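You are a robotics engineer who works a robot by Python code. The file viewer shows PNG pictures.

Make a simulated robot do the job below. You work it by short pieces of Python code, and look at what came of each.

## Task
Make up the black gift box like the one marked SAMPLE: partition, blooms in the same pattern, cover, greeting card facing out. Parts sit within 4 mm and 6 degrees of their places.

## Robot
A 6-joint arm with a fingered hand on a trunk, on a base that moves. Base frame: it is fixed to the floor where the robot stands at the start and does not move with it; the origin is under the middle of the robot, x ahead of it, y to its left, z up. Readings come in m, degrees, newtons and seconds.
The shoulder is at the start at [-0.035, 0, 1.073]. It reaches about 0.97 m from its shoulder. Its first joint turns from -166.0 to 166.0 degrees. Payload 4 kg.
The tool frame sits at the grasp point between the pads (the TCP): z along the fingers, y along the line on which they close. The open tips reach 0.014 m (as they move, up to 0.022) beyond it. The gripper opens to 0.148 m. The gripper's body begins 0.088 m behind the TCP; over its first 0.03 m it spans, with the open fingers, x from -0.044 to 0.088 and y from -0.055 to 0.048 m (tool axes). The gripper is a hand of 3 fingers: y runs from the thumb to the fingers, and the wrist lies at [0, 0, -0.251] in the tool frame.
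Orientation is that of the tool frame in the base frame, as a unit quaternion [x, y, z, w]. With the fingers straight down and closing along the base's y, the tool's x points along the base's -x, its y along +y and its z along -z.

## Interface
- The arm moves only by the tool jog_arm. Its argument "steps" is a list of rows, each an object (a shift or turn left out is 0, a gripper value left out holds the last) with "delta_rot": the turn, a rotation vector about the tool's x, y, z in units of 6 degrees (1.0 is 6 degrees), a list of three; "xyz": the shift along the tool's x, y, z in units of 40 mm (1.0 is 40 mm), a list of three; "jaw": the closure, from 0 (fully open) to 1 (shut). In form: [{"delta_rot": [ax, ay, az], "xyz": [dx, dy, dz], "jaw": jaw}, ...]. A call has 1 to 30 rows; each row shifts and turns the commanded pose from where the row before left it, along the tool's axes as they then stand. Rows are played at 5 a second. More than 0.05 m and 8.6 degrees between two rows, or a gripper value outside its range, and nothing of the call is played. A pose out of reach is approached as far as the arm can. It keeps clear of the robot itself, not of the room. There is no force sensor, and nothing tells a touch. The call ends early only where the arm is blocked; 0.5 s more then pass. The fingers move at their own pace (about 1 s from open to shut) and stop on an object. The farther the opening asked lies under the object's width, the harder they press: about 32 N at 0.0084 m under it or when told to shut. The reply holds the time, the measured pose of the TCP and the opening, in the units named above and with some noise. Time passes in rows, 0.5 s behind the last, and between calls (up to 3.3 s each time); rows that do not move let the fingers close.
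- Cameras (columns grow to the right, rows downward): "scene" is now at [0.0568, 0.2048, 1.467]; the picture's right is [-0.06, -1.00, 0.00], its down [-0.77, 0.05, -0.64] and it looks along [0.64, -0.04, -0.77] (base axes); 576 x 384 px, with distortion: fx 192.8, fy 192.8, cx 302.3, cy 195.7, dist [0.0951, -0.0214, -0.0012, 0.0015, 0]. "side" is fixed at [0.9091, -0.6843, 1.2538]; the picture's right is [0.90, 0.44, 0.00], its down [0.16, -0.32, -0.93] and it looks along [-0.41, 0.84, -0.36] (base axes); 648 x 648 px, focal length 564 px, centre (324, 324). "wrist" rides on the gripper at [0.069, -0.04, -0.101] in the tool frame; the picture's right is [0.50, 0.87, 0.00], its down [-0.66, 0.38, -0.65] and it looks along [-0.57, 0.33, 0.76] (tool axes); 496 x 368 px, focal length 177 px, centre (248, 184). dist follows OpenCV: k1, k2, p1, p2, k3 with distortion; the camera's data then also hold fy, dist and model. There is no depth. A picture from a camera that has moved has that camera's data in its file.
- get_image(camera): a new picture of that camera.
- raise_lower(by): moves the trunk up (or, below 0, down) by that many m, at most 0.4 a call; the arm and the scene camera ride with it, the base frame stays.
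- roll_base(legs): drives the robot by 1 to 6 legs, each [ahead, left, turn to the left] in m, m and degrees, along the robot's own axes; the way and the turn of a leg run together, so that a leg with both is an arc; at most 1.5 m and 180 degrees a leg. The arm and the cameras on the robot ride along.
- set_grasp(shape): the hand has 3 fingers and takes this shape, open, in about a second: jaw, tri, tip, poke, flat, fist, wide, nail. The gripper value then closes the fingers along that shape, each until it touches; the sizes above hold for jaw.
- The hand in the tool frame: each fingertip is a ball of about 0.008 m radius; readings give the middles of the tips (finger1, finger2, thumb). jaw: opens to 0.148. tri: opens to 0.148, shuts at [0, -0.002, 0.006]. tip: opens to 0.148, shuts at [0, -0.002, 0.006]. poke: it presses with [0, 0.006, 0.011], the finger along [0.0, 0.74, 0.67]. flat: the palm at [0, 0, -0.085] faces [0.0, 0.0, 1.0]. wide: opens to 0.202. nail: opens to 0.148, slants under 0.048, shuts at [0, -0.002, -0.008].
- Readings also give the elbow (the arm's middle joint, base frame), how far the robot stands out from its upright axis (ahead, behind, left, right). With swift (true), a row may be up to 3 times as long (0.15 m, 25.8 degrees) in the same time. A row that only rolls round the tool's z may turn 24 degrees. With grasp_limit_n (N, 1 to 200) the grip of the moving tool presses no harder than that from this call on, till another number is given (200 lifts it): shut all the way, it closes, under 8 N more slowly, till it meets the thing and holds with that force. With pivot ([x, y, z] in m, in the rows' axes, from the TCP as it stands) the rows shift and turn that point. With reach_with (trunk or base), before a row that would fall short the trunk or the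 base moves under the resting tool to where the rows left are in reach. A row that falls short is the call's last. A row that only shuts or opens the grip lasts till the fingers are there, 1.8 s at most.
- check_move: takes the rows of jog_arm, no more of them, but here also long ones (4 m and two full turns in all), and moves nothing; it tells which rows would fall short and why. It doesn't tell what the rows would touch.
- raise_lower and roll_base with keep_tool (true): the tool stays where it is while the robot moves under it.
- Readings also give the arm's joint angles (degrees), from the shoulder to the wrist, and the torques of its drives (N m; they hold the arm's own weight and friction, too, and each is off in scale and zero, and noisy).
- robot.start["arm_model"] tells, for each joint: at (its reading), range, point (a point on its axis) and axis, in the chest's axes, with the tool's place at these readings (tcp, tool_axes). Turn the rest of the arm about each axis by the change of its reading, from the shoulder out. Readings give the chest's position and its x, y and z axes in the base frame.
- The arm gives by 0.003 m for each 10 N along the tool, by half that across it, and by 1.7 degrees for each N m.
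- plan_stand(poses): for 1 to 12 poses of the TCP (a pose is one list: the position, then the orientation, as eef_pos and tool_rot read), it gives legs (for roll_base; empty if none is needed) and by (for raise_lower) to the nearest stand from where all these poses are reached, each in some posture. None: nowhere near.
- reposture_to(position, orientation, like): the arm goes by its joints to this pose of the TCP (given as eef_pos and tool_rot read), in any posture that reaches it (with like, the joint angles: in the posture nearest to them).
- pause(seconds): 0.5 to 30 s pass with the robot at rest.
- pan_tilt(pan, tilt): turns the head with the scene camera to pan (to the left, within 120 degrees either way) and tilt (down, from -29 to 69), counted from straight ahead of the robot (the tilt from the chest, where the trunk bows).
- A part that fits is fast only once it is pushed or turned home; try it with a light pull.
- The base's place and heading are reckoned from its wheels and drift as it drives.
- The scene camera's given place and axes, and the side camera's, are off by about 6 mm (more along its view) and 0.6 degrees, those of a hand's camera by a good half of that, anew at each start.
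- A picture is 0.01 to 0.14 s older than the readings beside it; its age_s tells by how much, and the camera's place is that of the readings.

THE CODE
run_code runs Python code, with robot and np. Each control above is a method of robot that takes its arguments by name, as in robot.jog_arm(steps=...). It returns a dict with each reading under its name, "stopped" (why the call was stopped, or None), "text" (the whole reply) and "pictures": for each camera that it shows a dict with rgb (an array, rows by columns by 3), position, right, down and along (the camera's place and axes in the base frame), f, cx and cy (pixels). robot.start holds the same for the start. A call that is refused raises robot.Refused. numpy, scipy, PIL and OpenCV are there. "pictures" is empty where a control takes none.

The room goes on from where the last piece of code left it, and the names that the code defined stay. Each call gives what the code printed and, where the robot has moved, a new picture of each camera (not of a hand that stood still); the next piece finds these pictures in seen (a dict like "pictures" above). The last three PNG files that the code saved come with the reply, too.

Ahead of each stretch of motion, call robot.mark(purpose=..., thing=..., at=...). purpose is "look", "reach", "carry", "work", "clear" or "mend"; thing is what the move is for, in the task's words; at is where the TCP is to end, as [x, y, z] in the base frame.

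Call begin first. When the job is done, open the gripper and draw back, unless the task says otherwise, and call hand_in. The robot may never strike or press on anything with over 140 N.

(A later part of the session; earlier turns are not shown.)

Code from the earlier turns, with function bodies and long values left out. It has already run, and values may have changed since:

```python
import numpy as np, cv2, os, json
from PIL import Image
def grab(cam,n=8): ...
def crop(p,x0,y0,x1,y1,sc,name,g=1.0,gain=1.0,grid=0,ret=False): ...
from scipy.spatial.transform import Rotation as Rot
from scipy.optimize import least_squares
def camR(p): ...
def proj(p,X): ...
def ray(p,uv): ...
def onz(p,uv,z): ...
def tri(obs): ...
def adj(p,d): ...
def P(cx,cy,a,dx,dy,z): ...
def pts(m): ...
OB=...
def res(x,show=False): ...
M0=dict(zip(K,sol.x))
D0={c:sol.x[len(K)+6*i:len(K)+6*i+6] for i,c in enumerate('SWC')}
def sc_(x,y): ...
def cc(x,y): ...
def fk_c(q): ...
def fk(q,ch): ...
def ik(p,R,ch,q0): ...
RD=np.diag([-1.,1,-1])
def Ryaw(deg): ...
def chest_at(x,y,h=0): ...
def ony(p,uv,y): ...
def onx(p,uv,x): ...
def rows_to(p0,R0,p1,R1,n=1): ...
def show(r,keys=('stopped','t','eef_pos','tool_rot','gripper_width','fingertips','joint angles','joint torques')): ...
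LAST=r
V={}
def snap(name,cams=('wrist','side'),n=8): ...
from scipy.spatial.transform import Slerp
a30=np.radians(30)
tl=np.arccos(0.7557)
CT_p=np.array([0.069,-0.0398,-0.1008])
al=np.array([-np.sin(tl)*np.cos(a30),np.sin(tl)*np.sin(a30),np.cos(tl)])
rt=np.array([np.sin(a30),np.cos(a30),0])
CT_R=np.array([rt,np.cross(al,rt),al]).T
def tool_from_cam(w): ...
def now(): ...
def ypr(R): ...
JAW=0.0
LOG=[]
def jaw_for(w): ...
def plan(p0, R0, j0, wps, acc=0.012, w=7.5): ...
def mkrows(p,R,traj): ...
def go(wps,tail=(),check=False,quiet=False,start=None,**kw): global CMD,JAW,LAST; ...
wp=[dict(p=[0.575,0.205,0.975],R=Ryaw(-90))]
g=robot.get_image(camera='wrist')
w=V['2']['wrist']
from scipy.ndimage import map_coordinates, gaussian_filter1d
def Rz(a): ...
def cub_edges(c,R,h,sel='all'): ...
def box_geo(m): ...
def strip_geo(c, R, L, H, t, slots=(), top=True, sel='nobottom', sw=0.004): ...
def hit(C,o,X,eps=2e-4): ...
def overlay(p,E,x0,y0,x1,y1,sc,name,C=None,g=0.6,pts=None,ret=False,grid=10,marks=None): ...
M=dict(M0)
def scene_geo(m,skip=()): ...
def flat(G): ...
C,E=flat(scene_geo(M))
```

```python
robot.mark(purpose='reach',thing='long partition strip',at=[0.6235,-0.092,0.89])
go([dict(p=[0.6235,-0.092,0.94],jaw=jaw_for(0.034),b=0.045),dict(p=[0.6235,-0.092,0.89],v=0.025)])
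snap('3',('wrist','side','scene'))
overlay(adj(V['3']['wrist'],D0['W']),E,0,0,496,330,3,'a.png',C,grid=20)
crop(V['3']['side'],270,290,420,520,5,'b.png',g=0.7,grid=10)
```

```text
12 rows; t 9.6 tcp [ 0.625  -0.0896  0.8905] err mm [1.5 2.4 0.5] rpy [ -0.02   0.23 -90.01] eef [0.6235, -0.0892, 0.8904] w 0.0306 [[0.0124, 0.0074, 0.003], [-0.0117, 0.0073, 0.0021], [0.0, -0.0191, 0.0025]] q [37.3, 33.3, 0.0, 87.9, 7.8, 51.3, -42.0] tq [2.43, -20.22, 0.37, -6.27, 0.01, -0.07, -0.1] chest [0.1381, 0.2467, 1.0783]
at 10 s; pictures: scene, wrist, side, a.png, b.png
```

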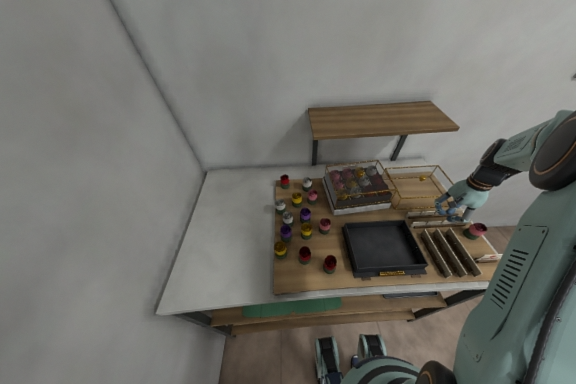

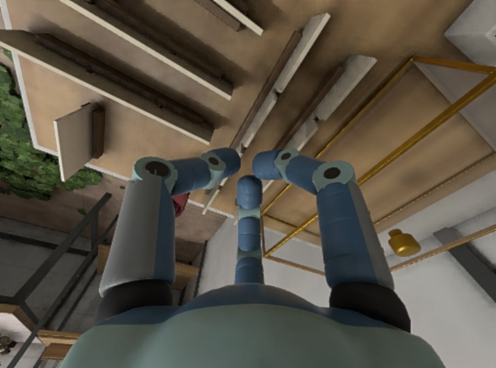

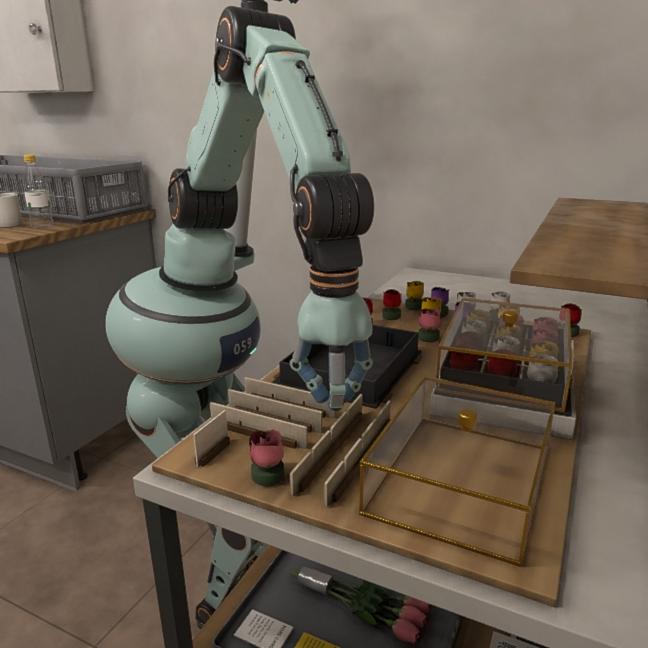

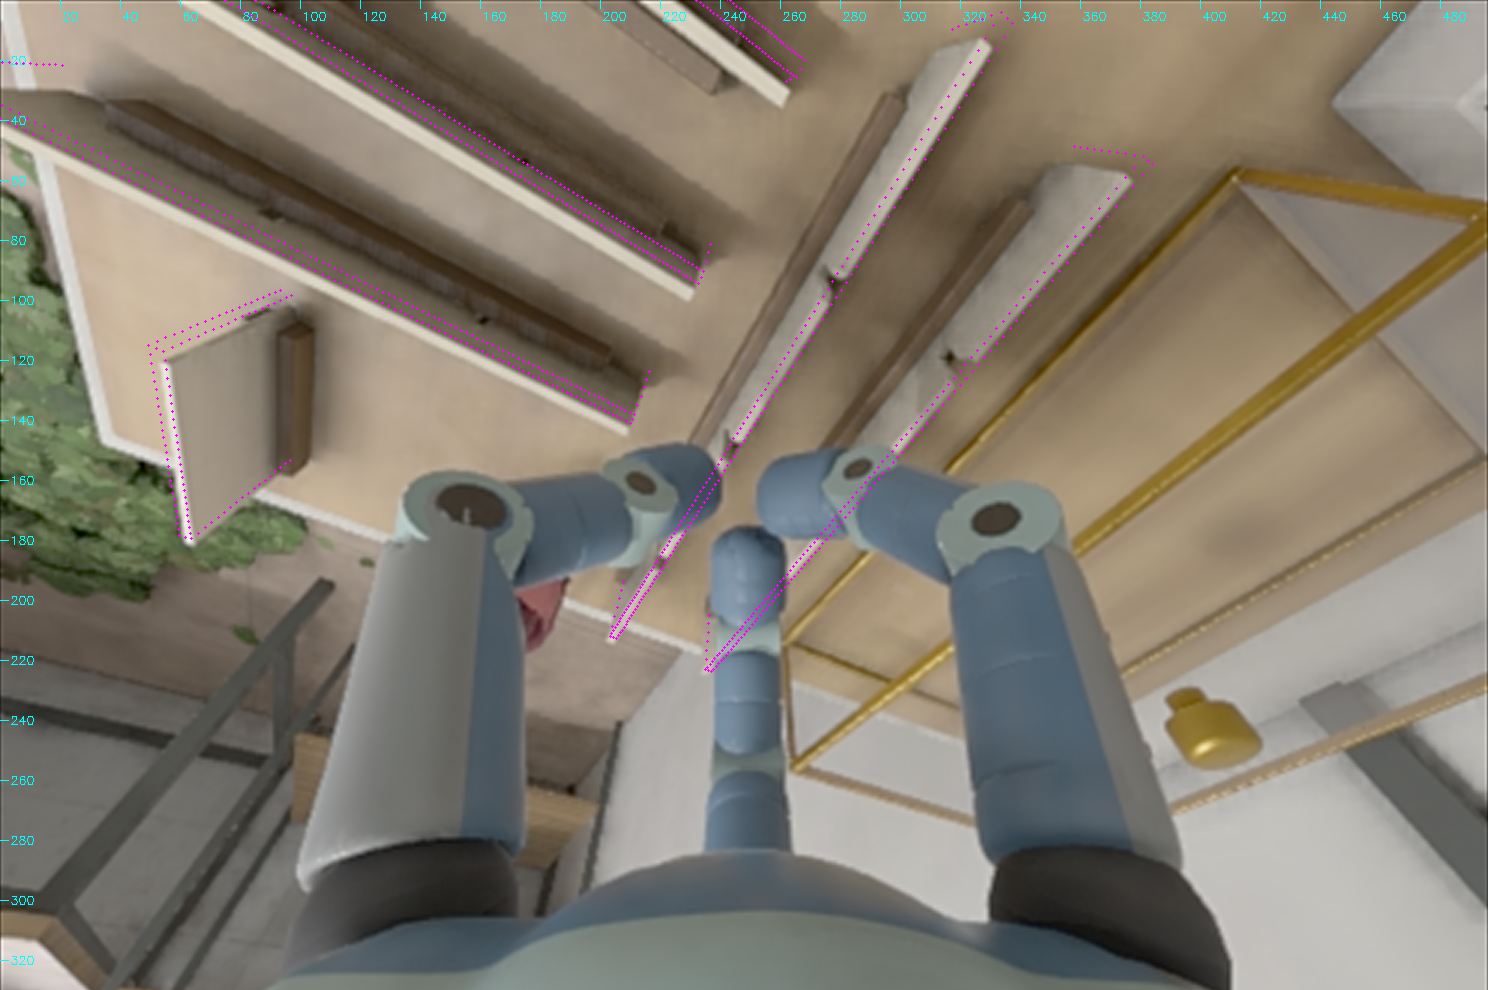

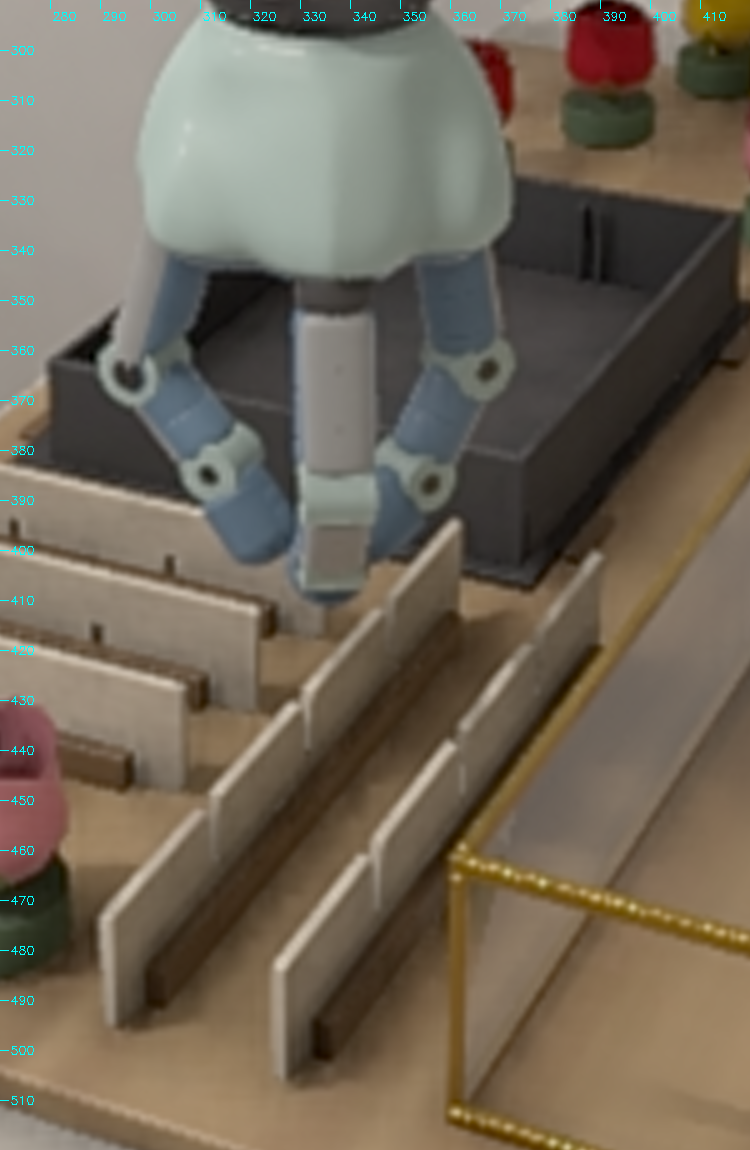

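```python
def pose_est(r,w):
    # mean of the three pose readings
    ch=(np.array(r['chest position']),np.array(r['chest axes']).T);p1,R1,_=fk(r['joint angles'],ch)
    p2,R2=np.array(r['eef_pos']),Rot.from_quat(r['tool_rot']).as_matrix();p3,R3=tool_from_cam(w)
    return (p1+p2+p3)/3,Rot.from_matrix([R1,R2,R3]).mean().as_matrix()
def mkcam(base,pos,R):
    q=dict(base);q['position']=pos;q['right'],q['down'],q['along']=R.T;return q
PR={}  # name -> (value, prior mean, sigma)
def addp(n,v,sg,mu=None):
    if n not in PR: PR[n]=[float(v),float(v if mu is None else mu),sg]
for k,v in M.items(): addp(k,v,0.02)
for k in('bt','st','kt','bf'): PR[k][2]=0.0005
for i in range(6):
    addp('W%d'%i,D0['W'][i],0.0025 if i<3 else 0.005,0);addp('S%d'%i,D0['S'][i],0.008 if i<3 else 0.008,0);addp('C%d'%i,D0['C'][i],0.005 if i<3 else 0.008,0)
for i in range(3): addp('O%d'%i,0,0.006)
def vec(m,n,k=6): return np.array([m[n+str(i)] for i in range(k)])
def reg(v):
    V[v]['pose']=pose_est(V[v]['r'],V[v]['wrist'])
    for i in range(6): addp('v%s_%d'%(v,i),0,0.0005 if i<3 else 0.0012)
for v in V: reg(v)
def odo(m,v,p,R):
    if v!='0': return p,R
    Q=Rz(m['O2']);return Q@(p-[.55,.1,0])+[.55+m['O0'],.1+m['O1'],0],Q@R
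def tool(m,v):
    p,R=V[v]['pose'];d=vec(m,'v%s_'%v);return odo(m,v,p+d[:3],Rot.from_rotvec(d[3:]).as_matrix()@R)
def cam(m,v,c):
    if c=='wrist':
        p,R=tool(m,v);return adj(mkcam(V[v][c],p+R@CT_p,R@CT_R),vec(m,'W'))
    if c=='side': return adj(V[v][c],vec(m,'S'))
    b=V[v][c];return adj(mkcam(b,*odo(m,v,b['position'],camR(b))),vec(m,'C'))
def cur(): return {k:v[0] for k,v in PR.items()}
KP={('0','side'):dict(OB['S']),('0','wrist'):dict(OB['W']),('0','scene'):dict(OB['C']),
('3','wrist'):dict(s1tF=(262.3,33.3),s2tF=(231.3,98.7),s3tF=(209.3,143.3),l1tL=(328.7,14),l2tL=(375.7,59),l1tR=(203.7,213.3),l2tR=(235.3,224),ktL=(55,121),ktR=(63.3,180.3),cbNL=(412.7,58.7),ctNR=(265,256.7),cbNR=(261.7,214.7)),
('2','wrist'):dict(bFL=(316.4,94.6),bFR=(232,207),s1tF=(201,214.6),s2tF=(194,226),s3tF=(188,236.4),l1tR=(187.6,258),l2tR=(204.4,261.6),cbNL=(263.4,208.4),ctNL=(265.6,234.6),ctNR=(217.2,278.2)),
('1','wrist'):dict(bFL=(214,55.8)),
('1','scene'):dict(bFL=(345.2,223.3),bFR=(404.3,220.5),bNR=(427.8,264.8),bNL=(356.3,269),cbNL=(394.8,208.3),ctNL=(401,198.7),ctNR=(462.2,195.2),cbNR=(452.2,205.5),ctFR=(438,165.5),ctFL=(385.7,168.8))}
del KP[('0','wrist')]['bNR']
def kp_res(m,show=False,sg=0.5):
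    o=pts(m);r=[]
    for (v,c),ob in KP.items():
        q=cam(m,v,c);p,R=tool(m,v);o['f1'],o['f2'],o['th']=p+np.array(V[v]['r']['fingertips'])@R.T
        e=proj(q,[o[n] for n in ob])-np.array(list(ob.values()));r.append(e.ravel()/sg)
        if show: print(v,c,'rms',round(float(np.sqrt((e**2).mean())),2),{n:np.round(x,1).tolist() for n,x in zip(ob,e) if abs(x).max()>0.9})
    return np.concatenate(r)
def solve(funs,free=None,nfev=15):
    free=[k for k in PR if free is None or free(k)];base=cur();mu=np.array([PR[k][1] for k in free]);sg=np.array([PR[k][2] for k in free])
    def f(x):
        m=dict(base);m.update(zip(free,x));r=np.concatenate([g(m) for g in funs])
        r=np.sign(r)*np.sqrt(4*np.log1p(r*r/4))
        return np.r_[r,(x-mu)/sg]
    so=least_squares(lambda z:f(z*1e-3),np.array([base[k] for k in free])*1e3,max_nfev=nfev,diff_step=None)
    for k,x in zip(free,so.x): PR[k][0]=x*1e-3
    cov=np.linalg.inv(so.jac.T@so.jac);return dict(zip(free,np.sqrt(np.diag(cov))*1e-3))
def pm(keys=None,sd=None):
    m=cur();print(' '.join('%s=%.4f%s'%(k,m[k]*(57.296 if k[-1]=='a' else 1),'(%.1f)'%(sd[k]*1000) if sd and k in sd else '') for k in (keys or [k for k in m if k[0]!='v'])))
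sd=solve([kp_res]);kp_res(cur(),True);pm(sd=sd)
m=cur();C,E=flat(scene_geo(m))
overlay(cam(m,'3','wrist'),E,0,0,400,240,3.5,'a.png',C,grid=20)
overlay(cam(m,'2','wrist'),E,125,0,330,280,5,'b.png',C)
q=cam(m,'3','side');p,R=tool(m,'3')
overlay(q,E,180,310,430,520,5.5,'c.png',C,marks=p+np.array(V['3']['r']['fingertips'])@R.T)
```

```text
0 side rms 0.33 {'l1tR': [0.3, -1.6]}
0 wrist rms 0.32 {}
0 scene rms 0.33 {}
3 wrist rms 0.21 {}
2 wrist rms 0.31 {}
1 wrist rms 0.2 {}
1 scene rms 0.33 {}
zb=0.8121(1.0) bx=0.5456(0.7) by=0.1539(0.7) ba=0.1472(3.2) bl=0.2216(0.8) bw=0.1670(0.8) bh=0.0396(0.6) s1x=0.5116(0.8) s1y=-0.0166(0.8) s1a=0.2737(5.3) s2x=0.5118(0.8) s2y=-0.0612(0.9) s2a=0.2962(5.0) s3x=0.5116(0.9) s3y=-0.1056(0.9) s3a=0.4077(5.0) sl=0.1580(0.6) sh=0.0328(0.4) l1x=0.6211(0.9) l1y=-0.0951(0.9) l1a=0.2377(3.2) l2x=0.6660(0.9) l2y=-0.0950(0.9) l2a=0.3662(3.3) ll=0.2126(0.8) lh=0.0323(0.4) kx=0.4821(1.0) ky=-0.1709(1.0) ka=0.3445(6.0) kl=0.0675(0.5) kh=0.0482(0.5) cx=0.7962(1.0) cy=-0.0817(1.0) ca=-0.1248(2.7) cl=0.2299(0.7) cw=0.1745(0.7) ch=0.0692(0.5) bt=0.0030(0.5) bf=0.0030(0.5) st=0.0030(0.5) kt=0.0030(0.5) W0=-0.0013(0.9) S0=-0.0011(2.4) C0=-0.0031(1.8) W1=-0.0001(1.0) S1=0.0035(1.8) C1=0.0014(2.2) W2=-0.0012(0.7) S2=0.0064(2.4) C2=-0.0103(2.1) W3=0.0048(2.0) S3=-0.0044(2.0) C3=0.0028(3.0) W4=-0.0016(2.0) S4=-0.0091(2.4) C4=0.0051(2.8) W5=-0.0041(2.1) S5=0.0070(1.6) C5=0.0001(2.4) O0=-0.0029(1.0) O1=-0.0027(0.9) O2=-0.0006(2.1)
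at 10 s; pictures: a.png, b.png, c.png
```

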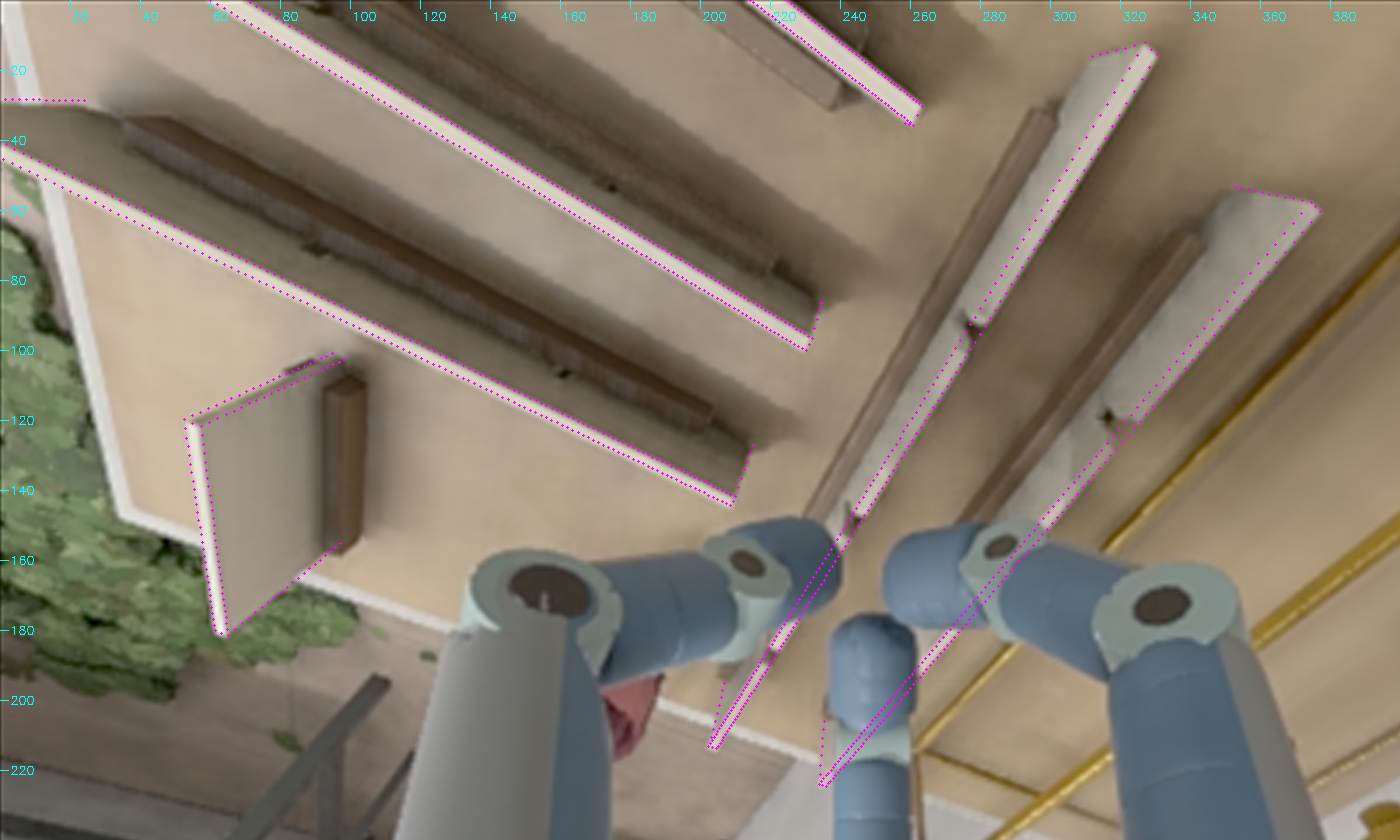

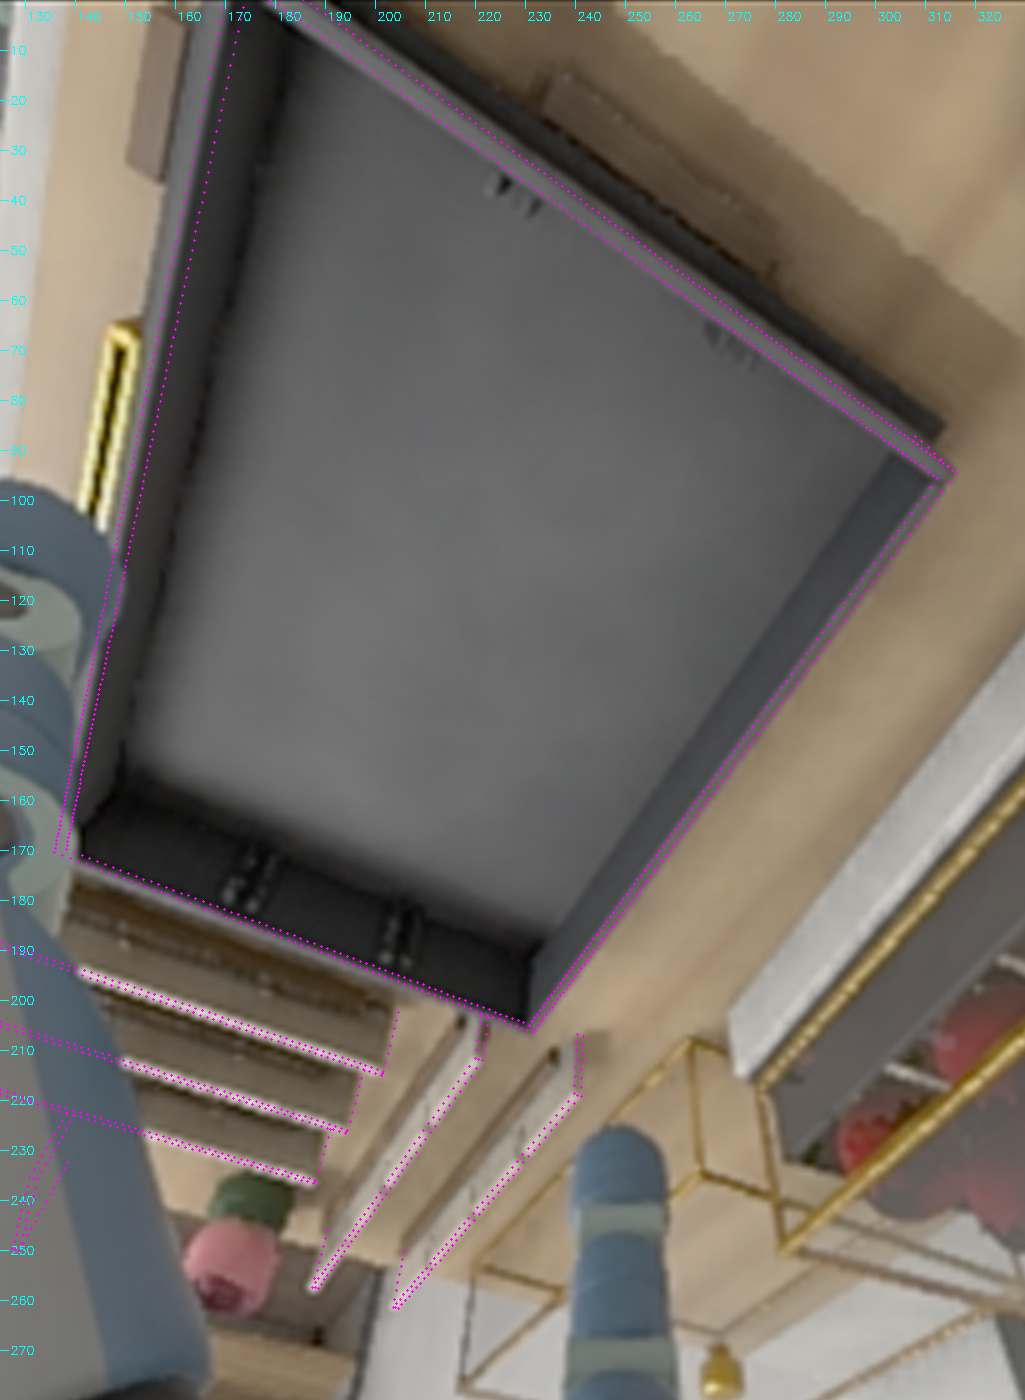

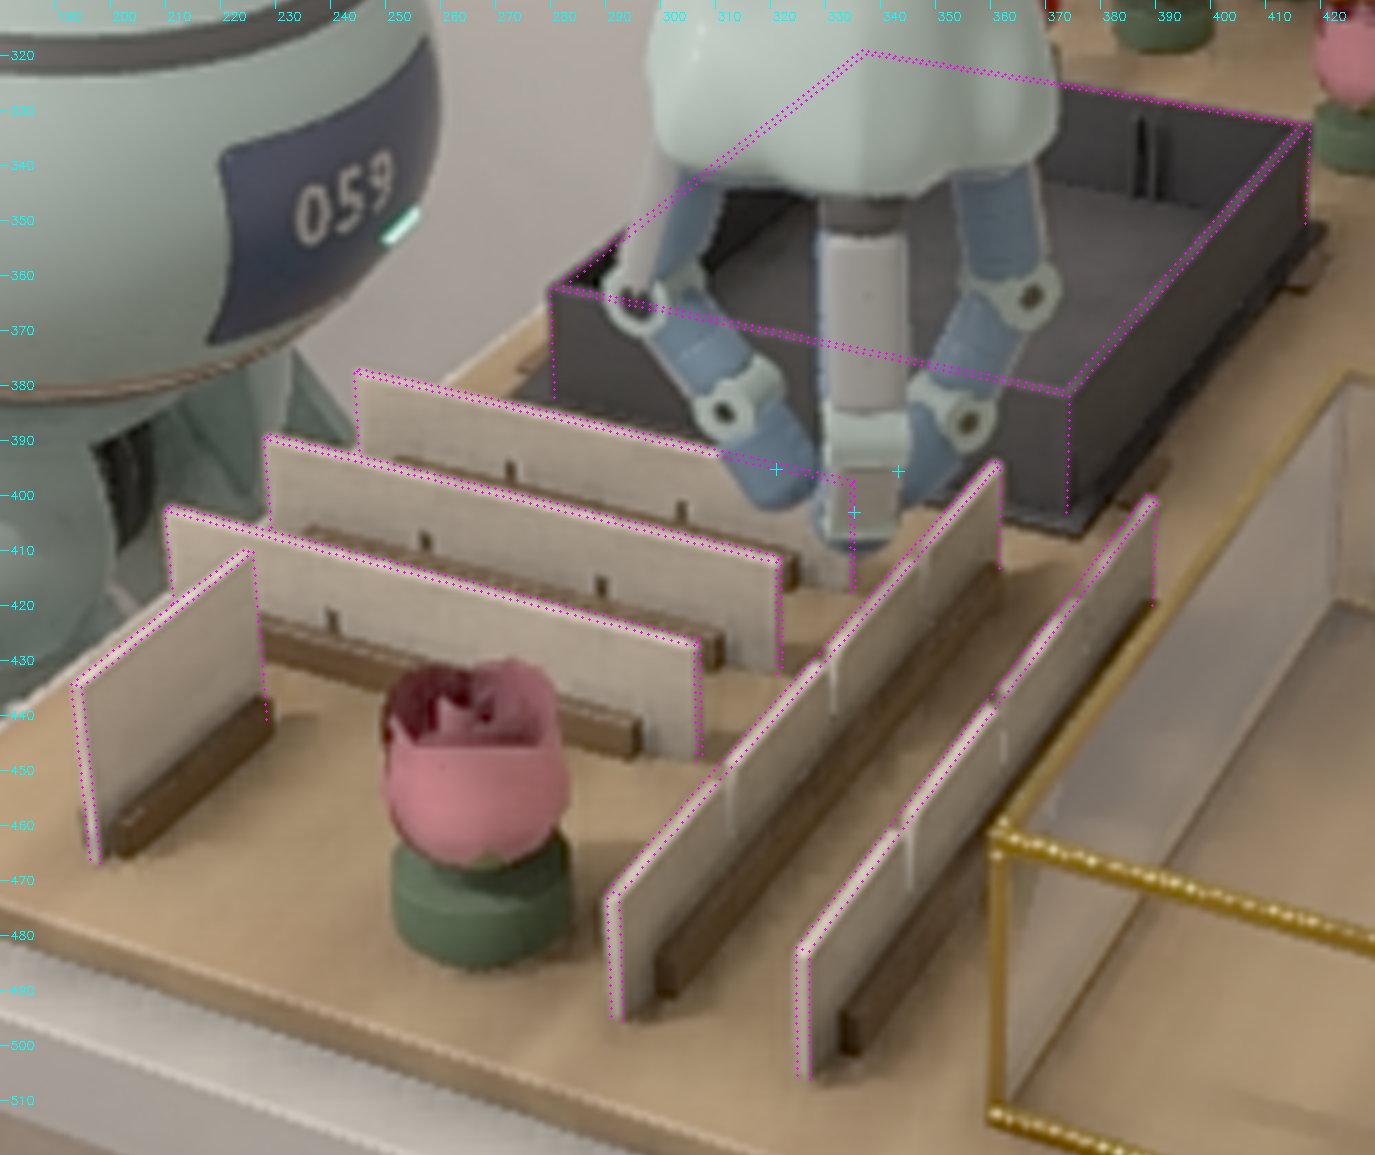

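```python
def hand_caps(p,R,ft):
    caps=[]
    for t in np.array(ft):
        r=np.hypot(t[0],t[1]);u=np.array([t[0],t[1],0])/r;b=np.array([0.038,-0.085]);e=np.array([r,t[2]]);d=np.linalg.norm(e-b);L1,L2=0.053,0.048
        d=min(d,L1+L2-1e-5);a=(L1*L1-L2*L2+d*d)/(2*d);h=np.sqrt(max(L1*L1-a*a,0));w=(e-b)/np.linalg.norm(e-b);k=b+a*w+h*np.array([w[1],-w[0]])
        f=lambda x:p+R@(u*x[0]+[0,0,x[1]])
        caps+=[(f(b),f(k),0.0145),(f(k),f(e+(k-e)*0.3),0.0135),(f(e+(k-e)*0.3),f(e),0.0105)]
    return caps
def occ_caps(caps,o,X):
    out=np.zeros(len(X),bool);d=X-o;L=np.linalg.norm(d,axis=1);d=d/L[:,None]
    for a,b,r in caps:
        for t in np.linspace(0,1,max(2,int(np.linalg.norm(b-a)/r*3))):
            c=a+t*(b-a)-o;s_=np.clip(d@c,0,L);out|=np.linalg.norm(c-d*s_[:,None],axis=1)<r
    return out
def view_caps(m,v,c):
    p,R=tool(m,v);caps=hand_caps(p,R,V[v]['r']['fingertips'])
    if c!='wrist':
        caps+=[(p+R@[0,0,-0.115],p+R@[0,0,-0.27],0.062),(p+R@[0.03,-0.017,-0.11],p+R@[0.085,-0.05,-0.11],0.022)]
        ch=(np.array(V[v]['r']['chest position']),np.array(V[v]['r']['chest axes']).T);js=fk(V[v]['r']['joint angles'],ch)[2]
        caps+=[(js[1],js[2],0.08),(js[2],js[3],0.07),(js[3],js[4],0.06)]
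    return caps
def measure(q,E,C,caps,search=1.5,step=3,thr=4,sep=1.3,mask=None):
    img=q['rgb'];H,W=img.shape[:2];out=[];o=q['position'];ss=np.arange(-search-1.5,search+1.51,0.125)
    S=[]
    for i,(a,b) in enumerate(E):
        t=np.linspace(0,1,400);X=a+t[:,None]*(b-a);z=(X-o)@q['along'];ok=z>0.02
        if ok.sum()<3: continue
        t=t[ok];X=X[ok];u=proj(q,X);sl=np.r_[0,np.cumsum(np.linalg.norm(np.diff(u,axis=0),axis=1))]
        vis=~hit(C,o,X)&~occ_caps(caps,o,X)&(u[:,0]>4)&(u[:,0]<W-4)&(u[:,1]>4)&(u[:,1]<H-4)
        if 'dist' not in q and q['f']<200: vis&=u[:,1]<280
        if mask is not None: vis&=~mask(u)
        S.append((i,t,u,sl,vis))
    for i,t,u,sl,vis in S:
        if sl[-1]<4 or not vis.any(): continue
        oth=[x[2][x[4]] for x in S if x[0]!=i and x[4].any()];oth=np.concatenate(oth) if oth else np.zeros((0,2))
        for s_ in np.arange(2,sl[-1]-1.99,step):
            k0,k,k1=np.searchsorted(sl,[s_-1.9,s_,s_+1.9]);k1=min(k1,len(sl)-1)
            if not vis[k0:k1+1].all() or k1==k0: continue
            tg=u[k1]-u[k0];tg/=np.linalg.norm(tg);n=np.array([-tg[1],tg[0]])
            dn=np.linalg.norm(oth-u[k],axis=1).min() if len(oth) else 9
            if dn<sep: continue
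            g=u[k]+ss[:,None,None]*n+np.linspace(-1.5,1.5,5)[None,:,None]*tg-0.5
            x0,y0=np.maximum(np.floor(u[k]).astype(int)-10,0)
            sub=img[y0:y0+21,x0:x0+21]
            pr=np.stack([map_coordinates(sub[...,c],[g[...,1]-y0,g[...,0]-x0],order=3,mode='nearest').mean(1) for c in range(3)],1)
            gr=np.linalg.norm(gaussian_filter1d(pr,3,axis=0,order=1,mode='nearest'),axis=1)/0.125/1.73
            pk=[j for j in range(1,len(ss)-1) if gr[j]>gr[j-1] and gr[j]>=gr[j+1] and abs(ss[j])<=min(search,max(0.6*dn,0.7)) and gr[j]>thr]
            if not pk: continue
            j=max(pk,key=lambda j:gr[j]*np.exp(-ss[j]**2/(2*(0.6*search)**2)))
            if gr[j]<0.3*gr.max(): continue
            dd=ss[j]+0.125*0.5*(gr[j-1]-gr[j+1])/(gr[j-1]-2*gr[j]+gr[j+1])
            out.append((i,t[k],*(u[k]+dd*n),*n,min(1,gr[j]/15)*(1 if dn>2.2 else 0.6)))
    return np.array(out).reshape(-1,7)
EM={}; GEO={}
def em_measure(v,c,geo,**kw):
    m=cur();C,E=flat(geo(m,v));EM[(v,c)]=(geo,measure(cam(m,v,c),E,C,view_caps(m,v,c),**kw))
def em_one(m,v,c,cache=None):
    geo,A=EM[(v,c)]
    if cache is None: cache={}
    key=(id(geo),v if getattr(geo,'perview',True) else 0)
    if key not in cache: cache[key]=np.array(flat(geo(m,v))[1])
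    E=cache[key];i=A[:,0].astype(int);X=E[i,0]+A[:,1:2]*(E[i,1]-E[i,0])
    return ((proj(cam(m,v,c),X)-A[:,2:4])*A[:,4:6]).sum(1),A
def em_res(keys=None,sg=0.25):
    def f(m):
        r=[];cache={}
        for (v,c) in (keys or EM):
            e,A=em_one(m,v,c,cache);i=A[:,0].astype(int);cnt=np.bincount(i)[i] if len(i) else 1
            r.append(e*A[:,6]/sg/np.sqrt(np.maximum(cnt/5,1)))
        return np.concatenate(r)
    return f
def em_show(keys=None):
    m=cur()
    for (v,c) in (keys or EM):
        e,A=em_one(m,v,c);print(v,c,len(e),'mad %.2f rms %.2f'%(np.median(abs(e)),np.sqrt((e**2).mean())),end=' | ')
    print()
def g_all(m,v): return scene_geo(m)
g_all.perview=False
import time;t0=time.time()
for it in range(3):
    for v,c in[('0','side'),('0','wrist'),('1','wrist'),('2','wrist'),('3','wrist'),('1','scene')]: em_measure(v,c,g_all,search=1.5 if it==0 else 1.0)
    sd=solve([lambda m:kp_res(m,sg=0.8),em_res()],nfev=6);em_show()
pm(sd=sd);print(time.time()-t0)
m=cur();C,E=flat(scene_geo(m))
for v in V: print(v,vec(m,'v%s_'%v)*1000)
overlay(cam(m,'3','wrist'),E,0,0,400,240,3.5,'a.png',C,grid=20,pts=EM[('3','wrist')][1][:,2:4])
overlay(cam(m,'2','wrist'),E,125,0,330,280,5,'b.png',C,pts=EM[('2','wrist')][1][:,2:4])
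overlay(cam(m,'0','side'),E,180,310,430,520,5.5,'c.png',C,pts=EM[('0','side')][1][:,2:4])
```

```text
0 side 290 mad 0.13 rms 0.29 | 0 wrist 320 mad 0.10 rms 0.25 | 1 wrist 91 mad 0.12 rms 0.17 | 2 wrist 250 mad 0.21 rms 0.24 | 3 wrist 590 mad 0.09 rms 0.23 | 1 scene 8 mad 0.11 rms 0.44 | 
0 side 351 mad 0.12 rms 0.21 | 0 wrist 348 mad 0.10 rms 0.20 | 1 wrist 91 mad 0.10 rms 0.15 | 2 wrist 309 mad 0.22 rms 0.31 | 3 wrist 587 mad 0.10 rms 0.16 | 1 scene 6 mad 0.08 rms 0.14 | 
0 side 343 mad 0.13 rms 0.21 | 0 wrist 349 mad 0.10 rms 0.20 | 1 wrist 91 mad 0.11 rms 0.15 | 2 wrist 301 mad 0.22 rms 0.29 | 3 wrist 583 mad 0.10 rms 0.17 | 1 scene 7 mad 0.09 rms 0.18 | 
zb=0.8128(1.1) bx=0.5460(0.5) by=0.1524(0.5) ba=0.2334(2.1) bl=0.2234(0.5) bw=0.1674(0.4) bh=0.0390(0.5) s1x=0.5116(0.7) s1y=-0.0173(0.7) s1a=0.2956(2.7) s2x=0.5117(0.7) s2y=-0.0621(0.7) s2a=0.2861(2.4) s3x=0.5120(0.8) s3y=-0.1069(0.8) s3a=0.2841(2.4) sl=0.1574(0.4) sh=0.0318(0.4) l1x=0.6212(0.8) l1y=-0.0961(0.8) l1a=0.1833(2.2) l2x=0.6660(0.8) l2y=-0.0958(0.8) l2a=0.1789(2.2) ll=0.2132(0.6) lh=0.0318(0.6) kx=0.4824(0.9) ky=-0.1715(0.9) ka=0.1811(2.6) kl=0.0675(0.3) kh=0.0481(0.5) cx=0.7957(1.0) cy=-0.0820(1.0) ca=-0.1668(3.1) cl=0.2293(0.9) cw=0.1741(0.8) ch=0.0692(0.6) bt=0.0032(0.1) bf=0.0030(0.5) st=0.0034(0.0) kt=0.0022(0.1) W0=-0.0018(0.7) S0=-0.0031(2.0) C0=-0.0035(2.2) W1=0.0004(0.8) S1=0.0010(1.8) C1=0.0004(2.6) W2=-0.0015(0.8) S2=0.0079(2.1) C2=-0.0091(2.3) W3=0.0051(1.4) S3=-0.0078(1.8) C3=0.0013(3.6) W4=0.0001(1.7) S4=-0.0072(1.9) C4=0.0065(3.1) W5=-0.0034(1.9) S5=0.0053(1.4) C5=-0.0001(2.8) O0=-0.0024(1.0) O1=-0.0038(0.9) O2=-0.0006(1.6)
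33.49532699584961
0 [ 0.0503 -0.2229 -0.3127 -0.0041  0.087  -0.1357]
1 [ 0.0403  0.032   0.017   0.0363 -0.071  -0.0977]
2 [-0.0381  0.0149  0.6082 -0.1124  0.0423  0.7387]
3 [ 0.0383  0.1433 -0.3647  0.339   0.2553 -0.3578]
at 10 s; pictures: a.png, b.png, c.png
```

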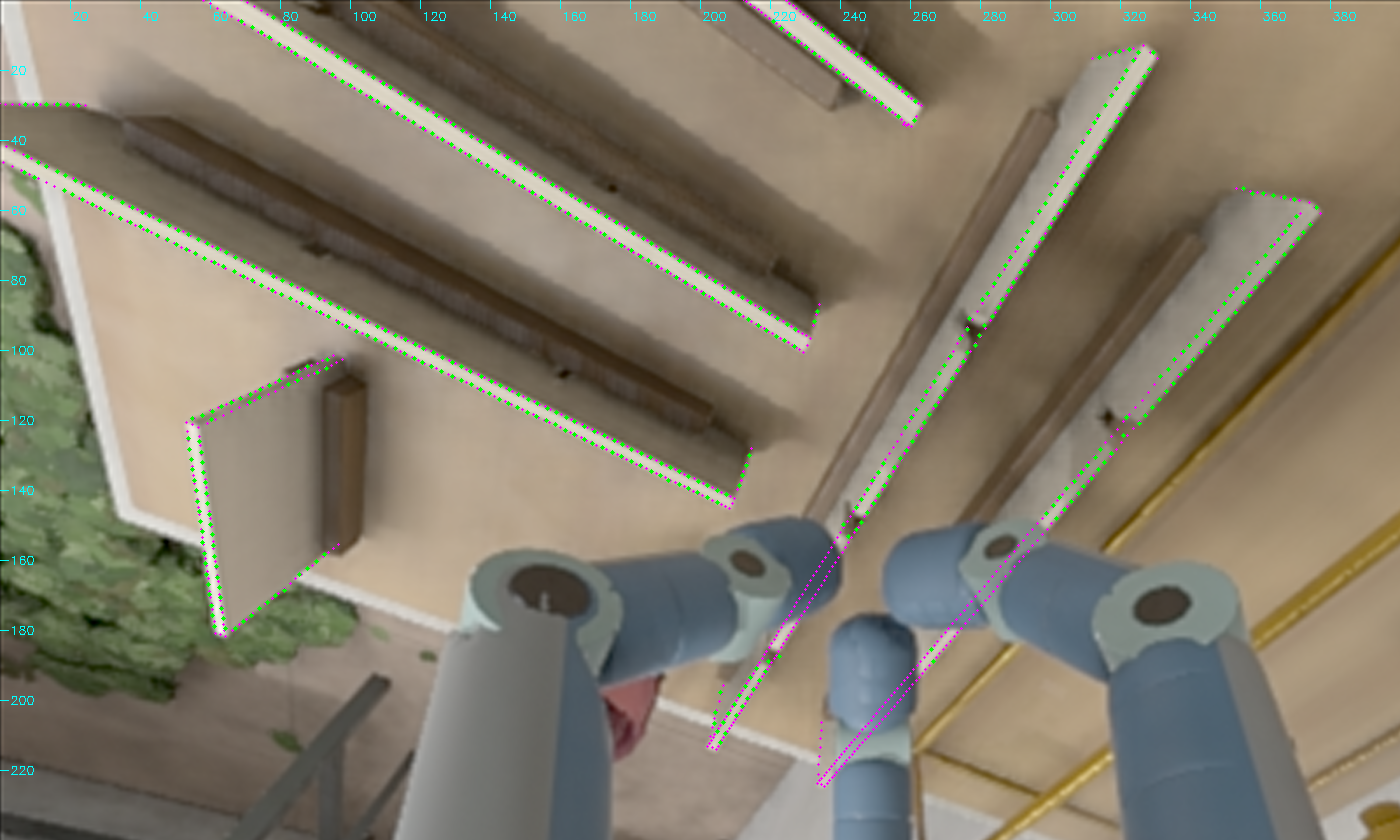

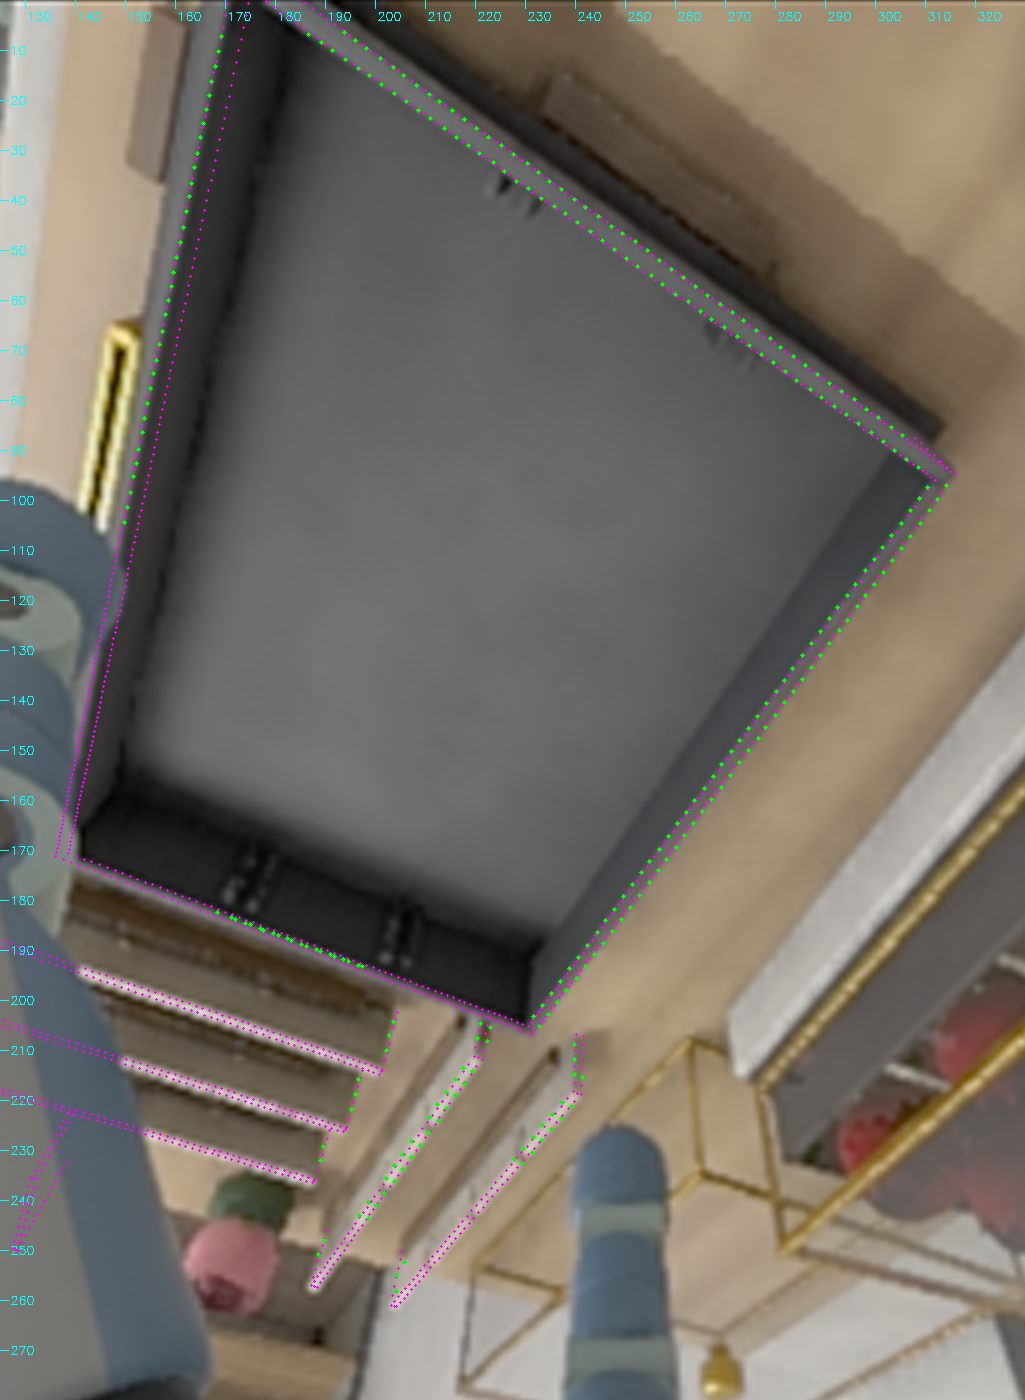

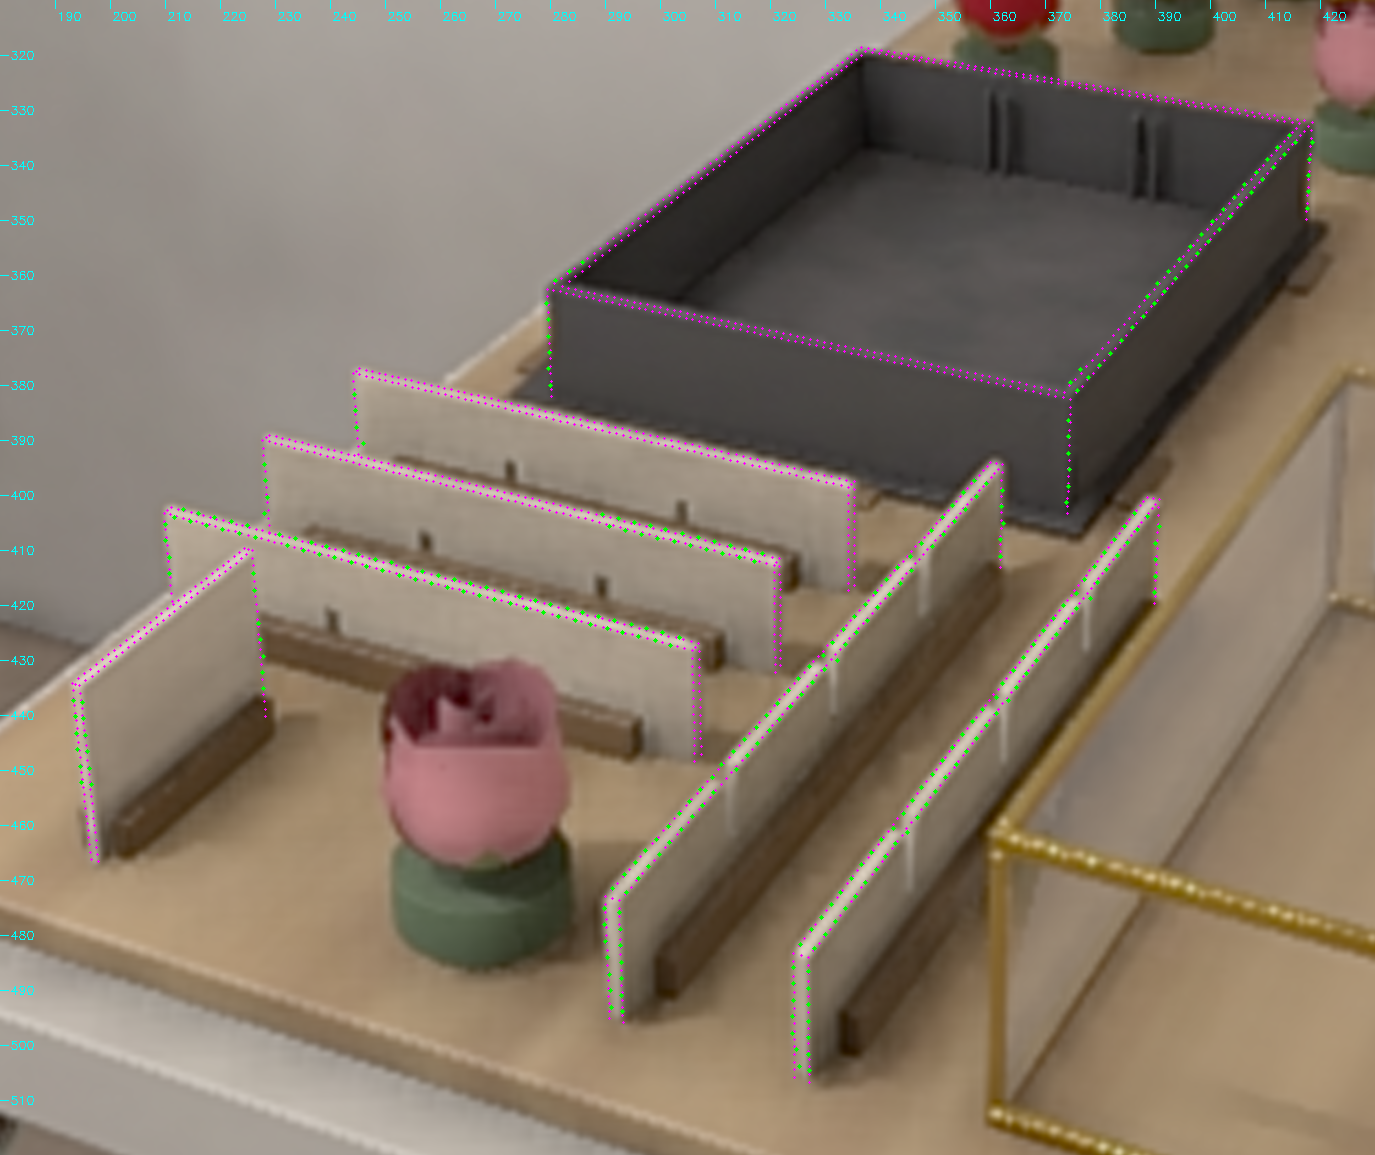

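```python
m=cur();q=cam(m,'3','wrist');zt=m['zb']+m['sh']
crop(q,225,0,345,160,8,'a.png',g=0.8,grid=10)
q2=cam(m,'2','wrist');zr=m['zb']+m['bh']
crop(q2,130,0,200,120,11,'b.png',g=0.5,grid=10)
q0=cam(m,'0','wrist')
overlay(q0,E,180,65,320,200,9,'c.png',C,g=0.5)
for uv in[(277.8,94.8),(243,150),(220,187)]: print(onz(q,uv,zt))
for uv in[(170.7,179.5),(175.3,181.5),(202,191.5),(206.3,192.5)]: print('ribR',ony(q2,uv,m['by']-0.107))
for uv in[(223.5,37),(231,42),(267.5,67),(274,71)]: print('ribL',onz(q2,uv,zr-0.004))
qs=cam(m,'0','side')
for uv in[(359.3,335),(362.6,335),(386,340),(389.5,340)]: print('ribL side',ony(qs,uv,m['by']+0.104))
for uv in[(272.8,395.5),(303.8,403)]: print('s1 slot',ony(qs,uv,m['s1y']-0.0015))
for uv in[(257.2,408.5),(289.3,416.7)]: print('s2 slot',ony(qs,uv,m['s2y']-0.0015))
```

```text
[ 0.6207 -0.0411  0.8446]
[ 0.6207 -0.0965  0.8446]
[ 0.6211 -0.1502  0.8446]
ribR [0.5138 0.0454 0.8465]
ribR [0.5216 0.0454 0.847 ]
ribR [0.569  0.0454 0.8463]
ribR [0.5768 0.0454 0.8447]
ribL [0.5128 0.2575 0.8478]
ribL [0.5211 0.2578 0.8478]
ribL [0.565  0.2586 0.8478]
ribL [0.5733 0.2591 0.8478]
ribL side [0.5139 0.2564 0.8287]
ribL side [0.5208 0.2564 0.83  ]
ribL side [0.569  0.2564 0.8282]
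ribL side [0.576  0.2564 0.8295]
s1 slot [ 0.4843 -0.0188  0.8249]
s1 slot [ 0.5391 -0.0188  0.8249]
s2 slot [ 0.4842 -0.0636  0.8251]
s2 slot [ 0.5393 -0.0636  0.8252]
at 10 s; pictures: a.png, b.png, c.png
```

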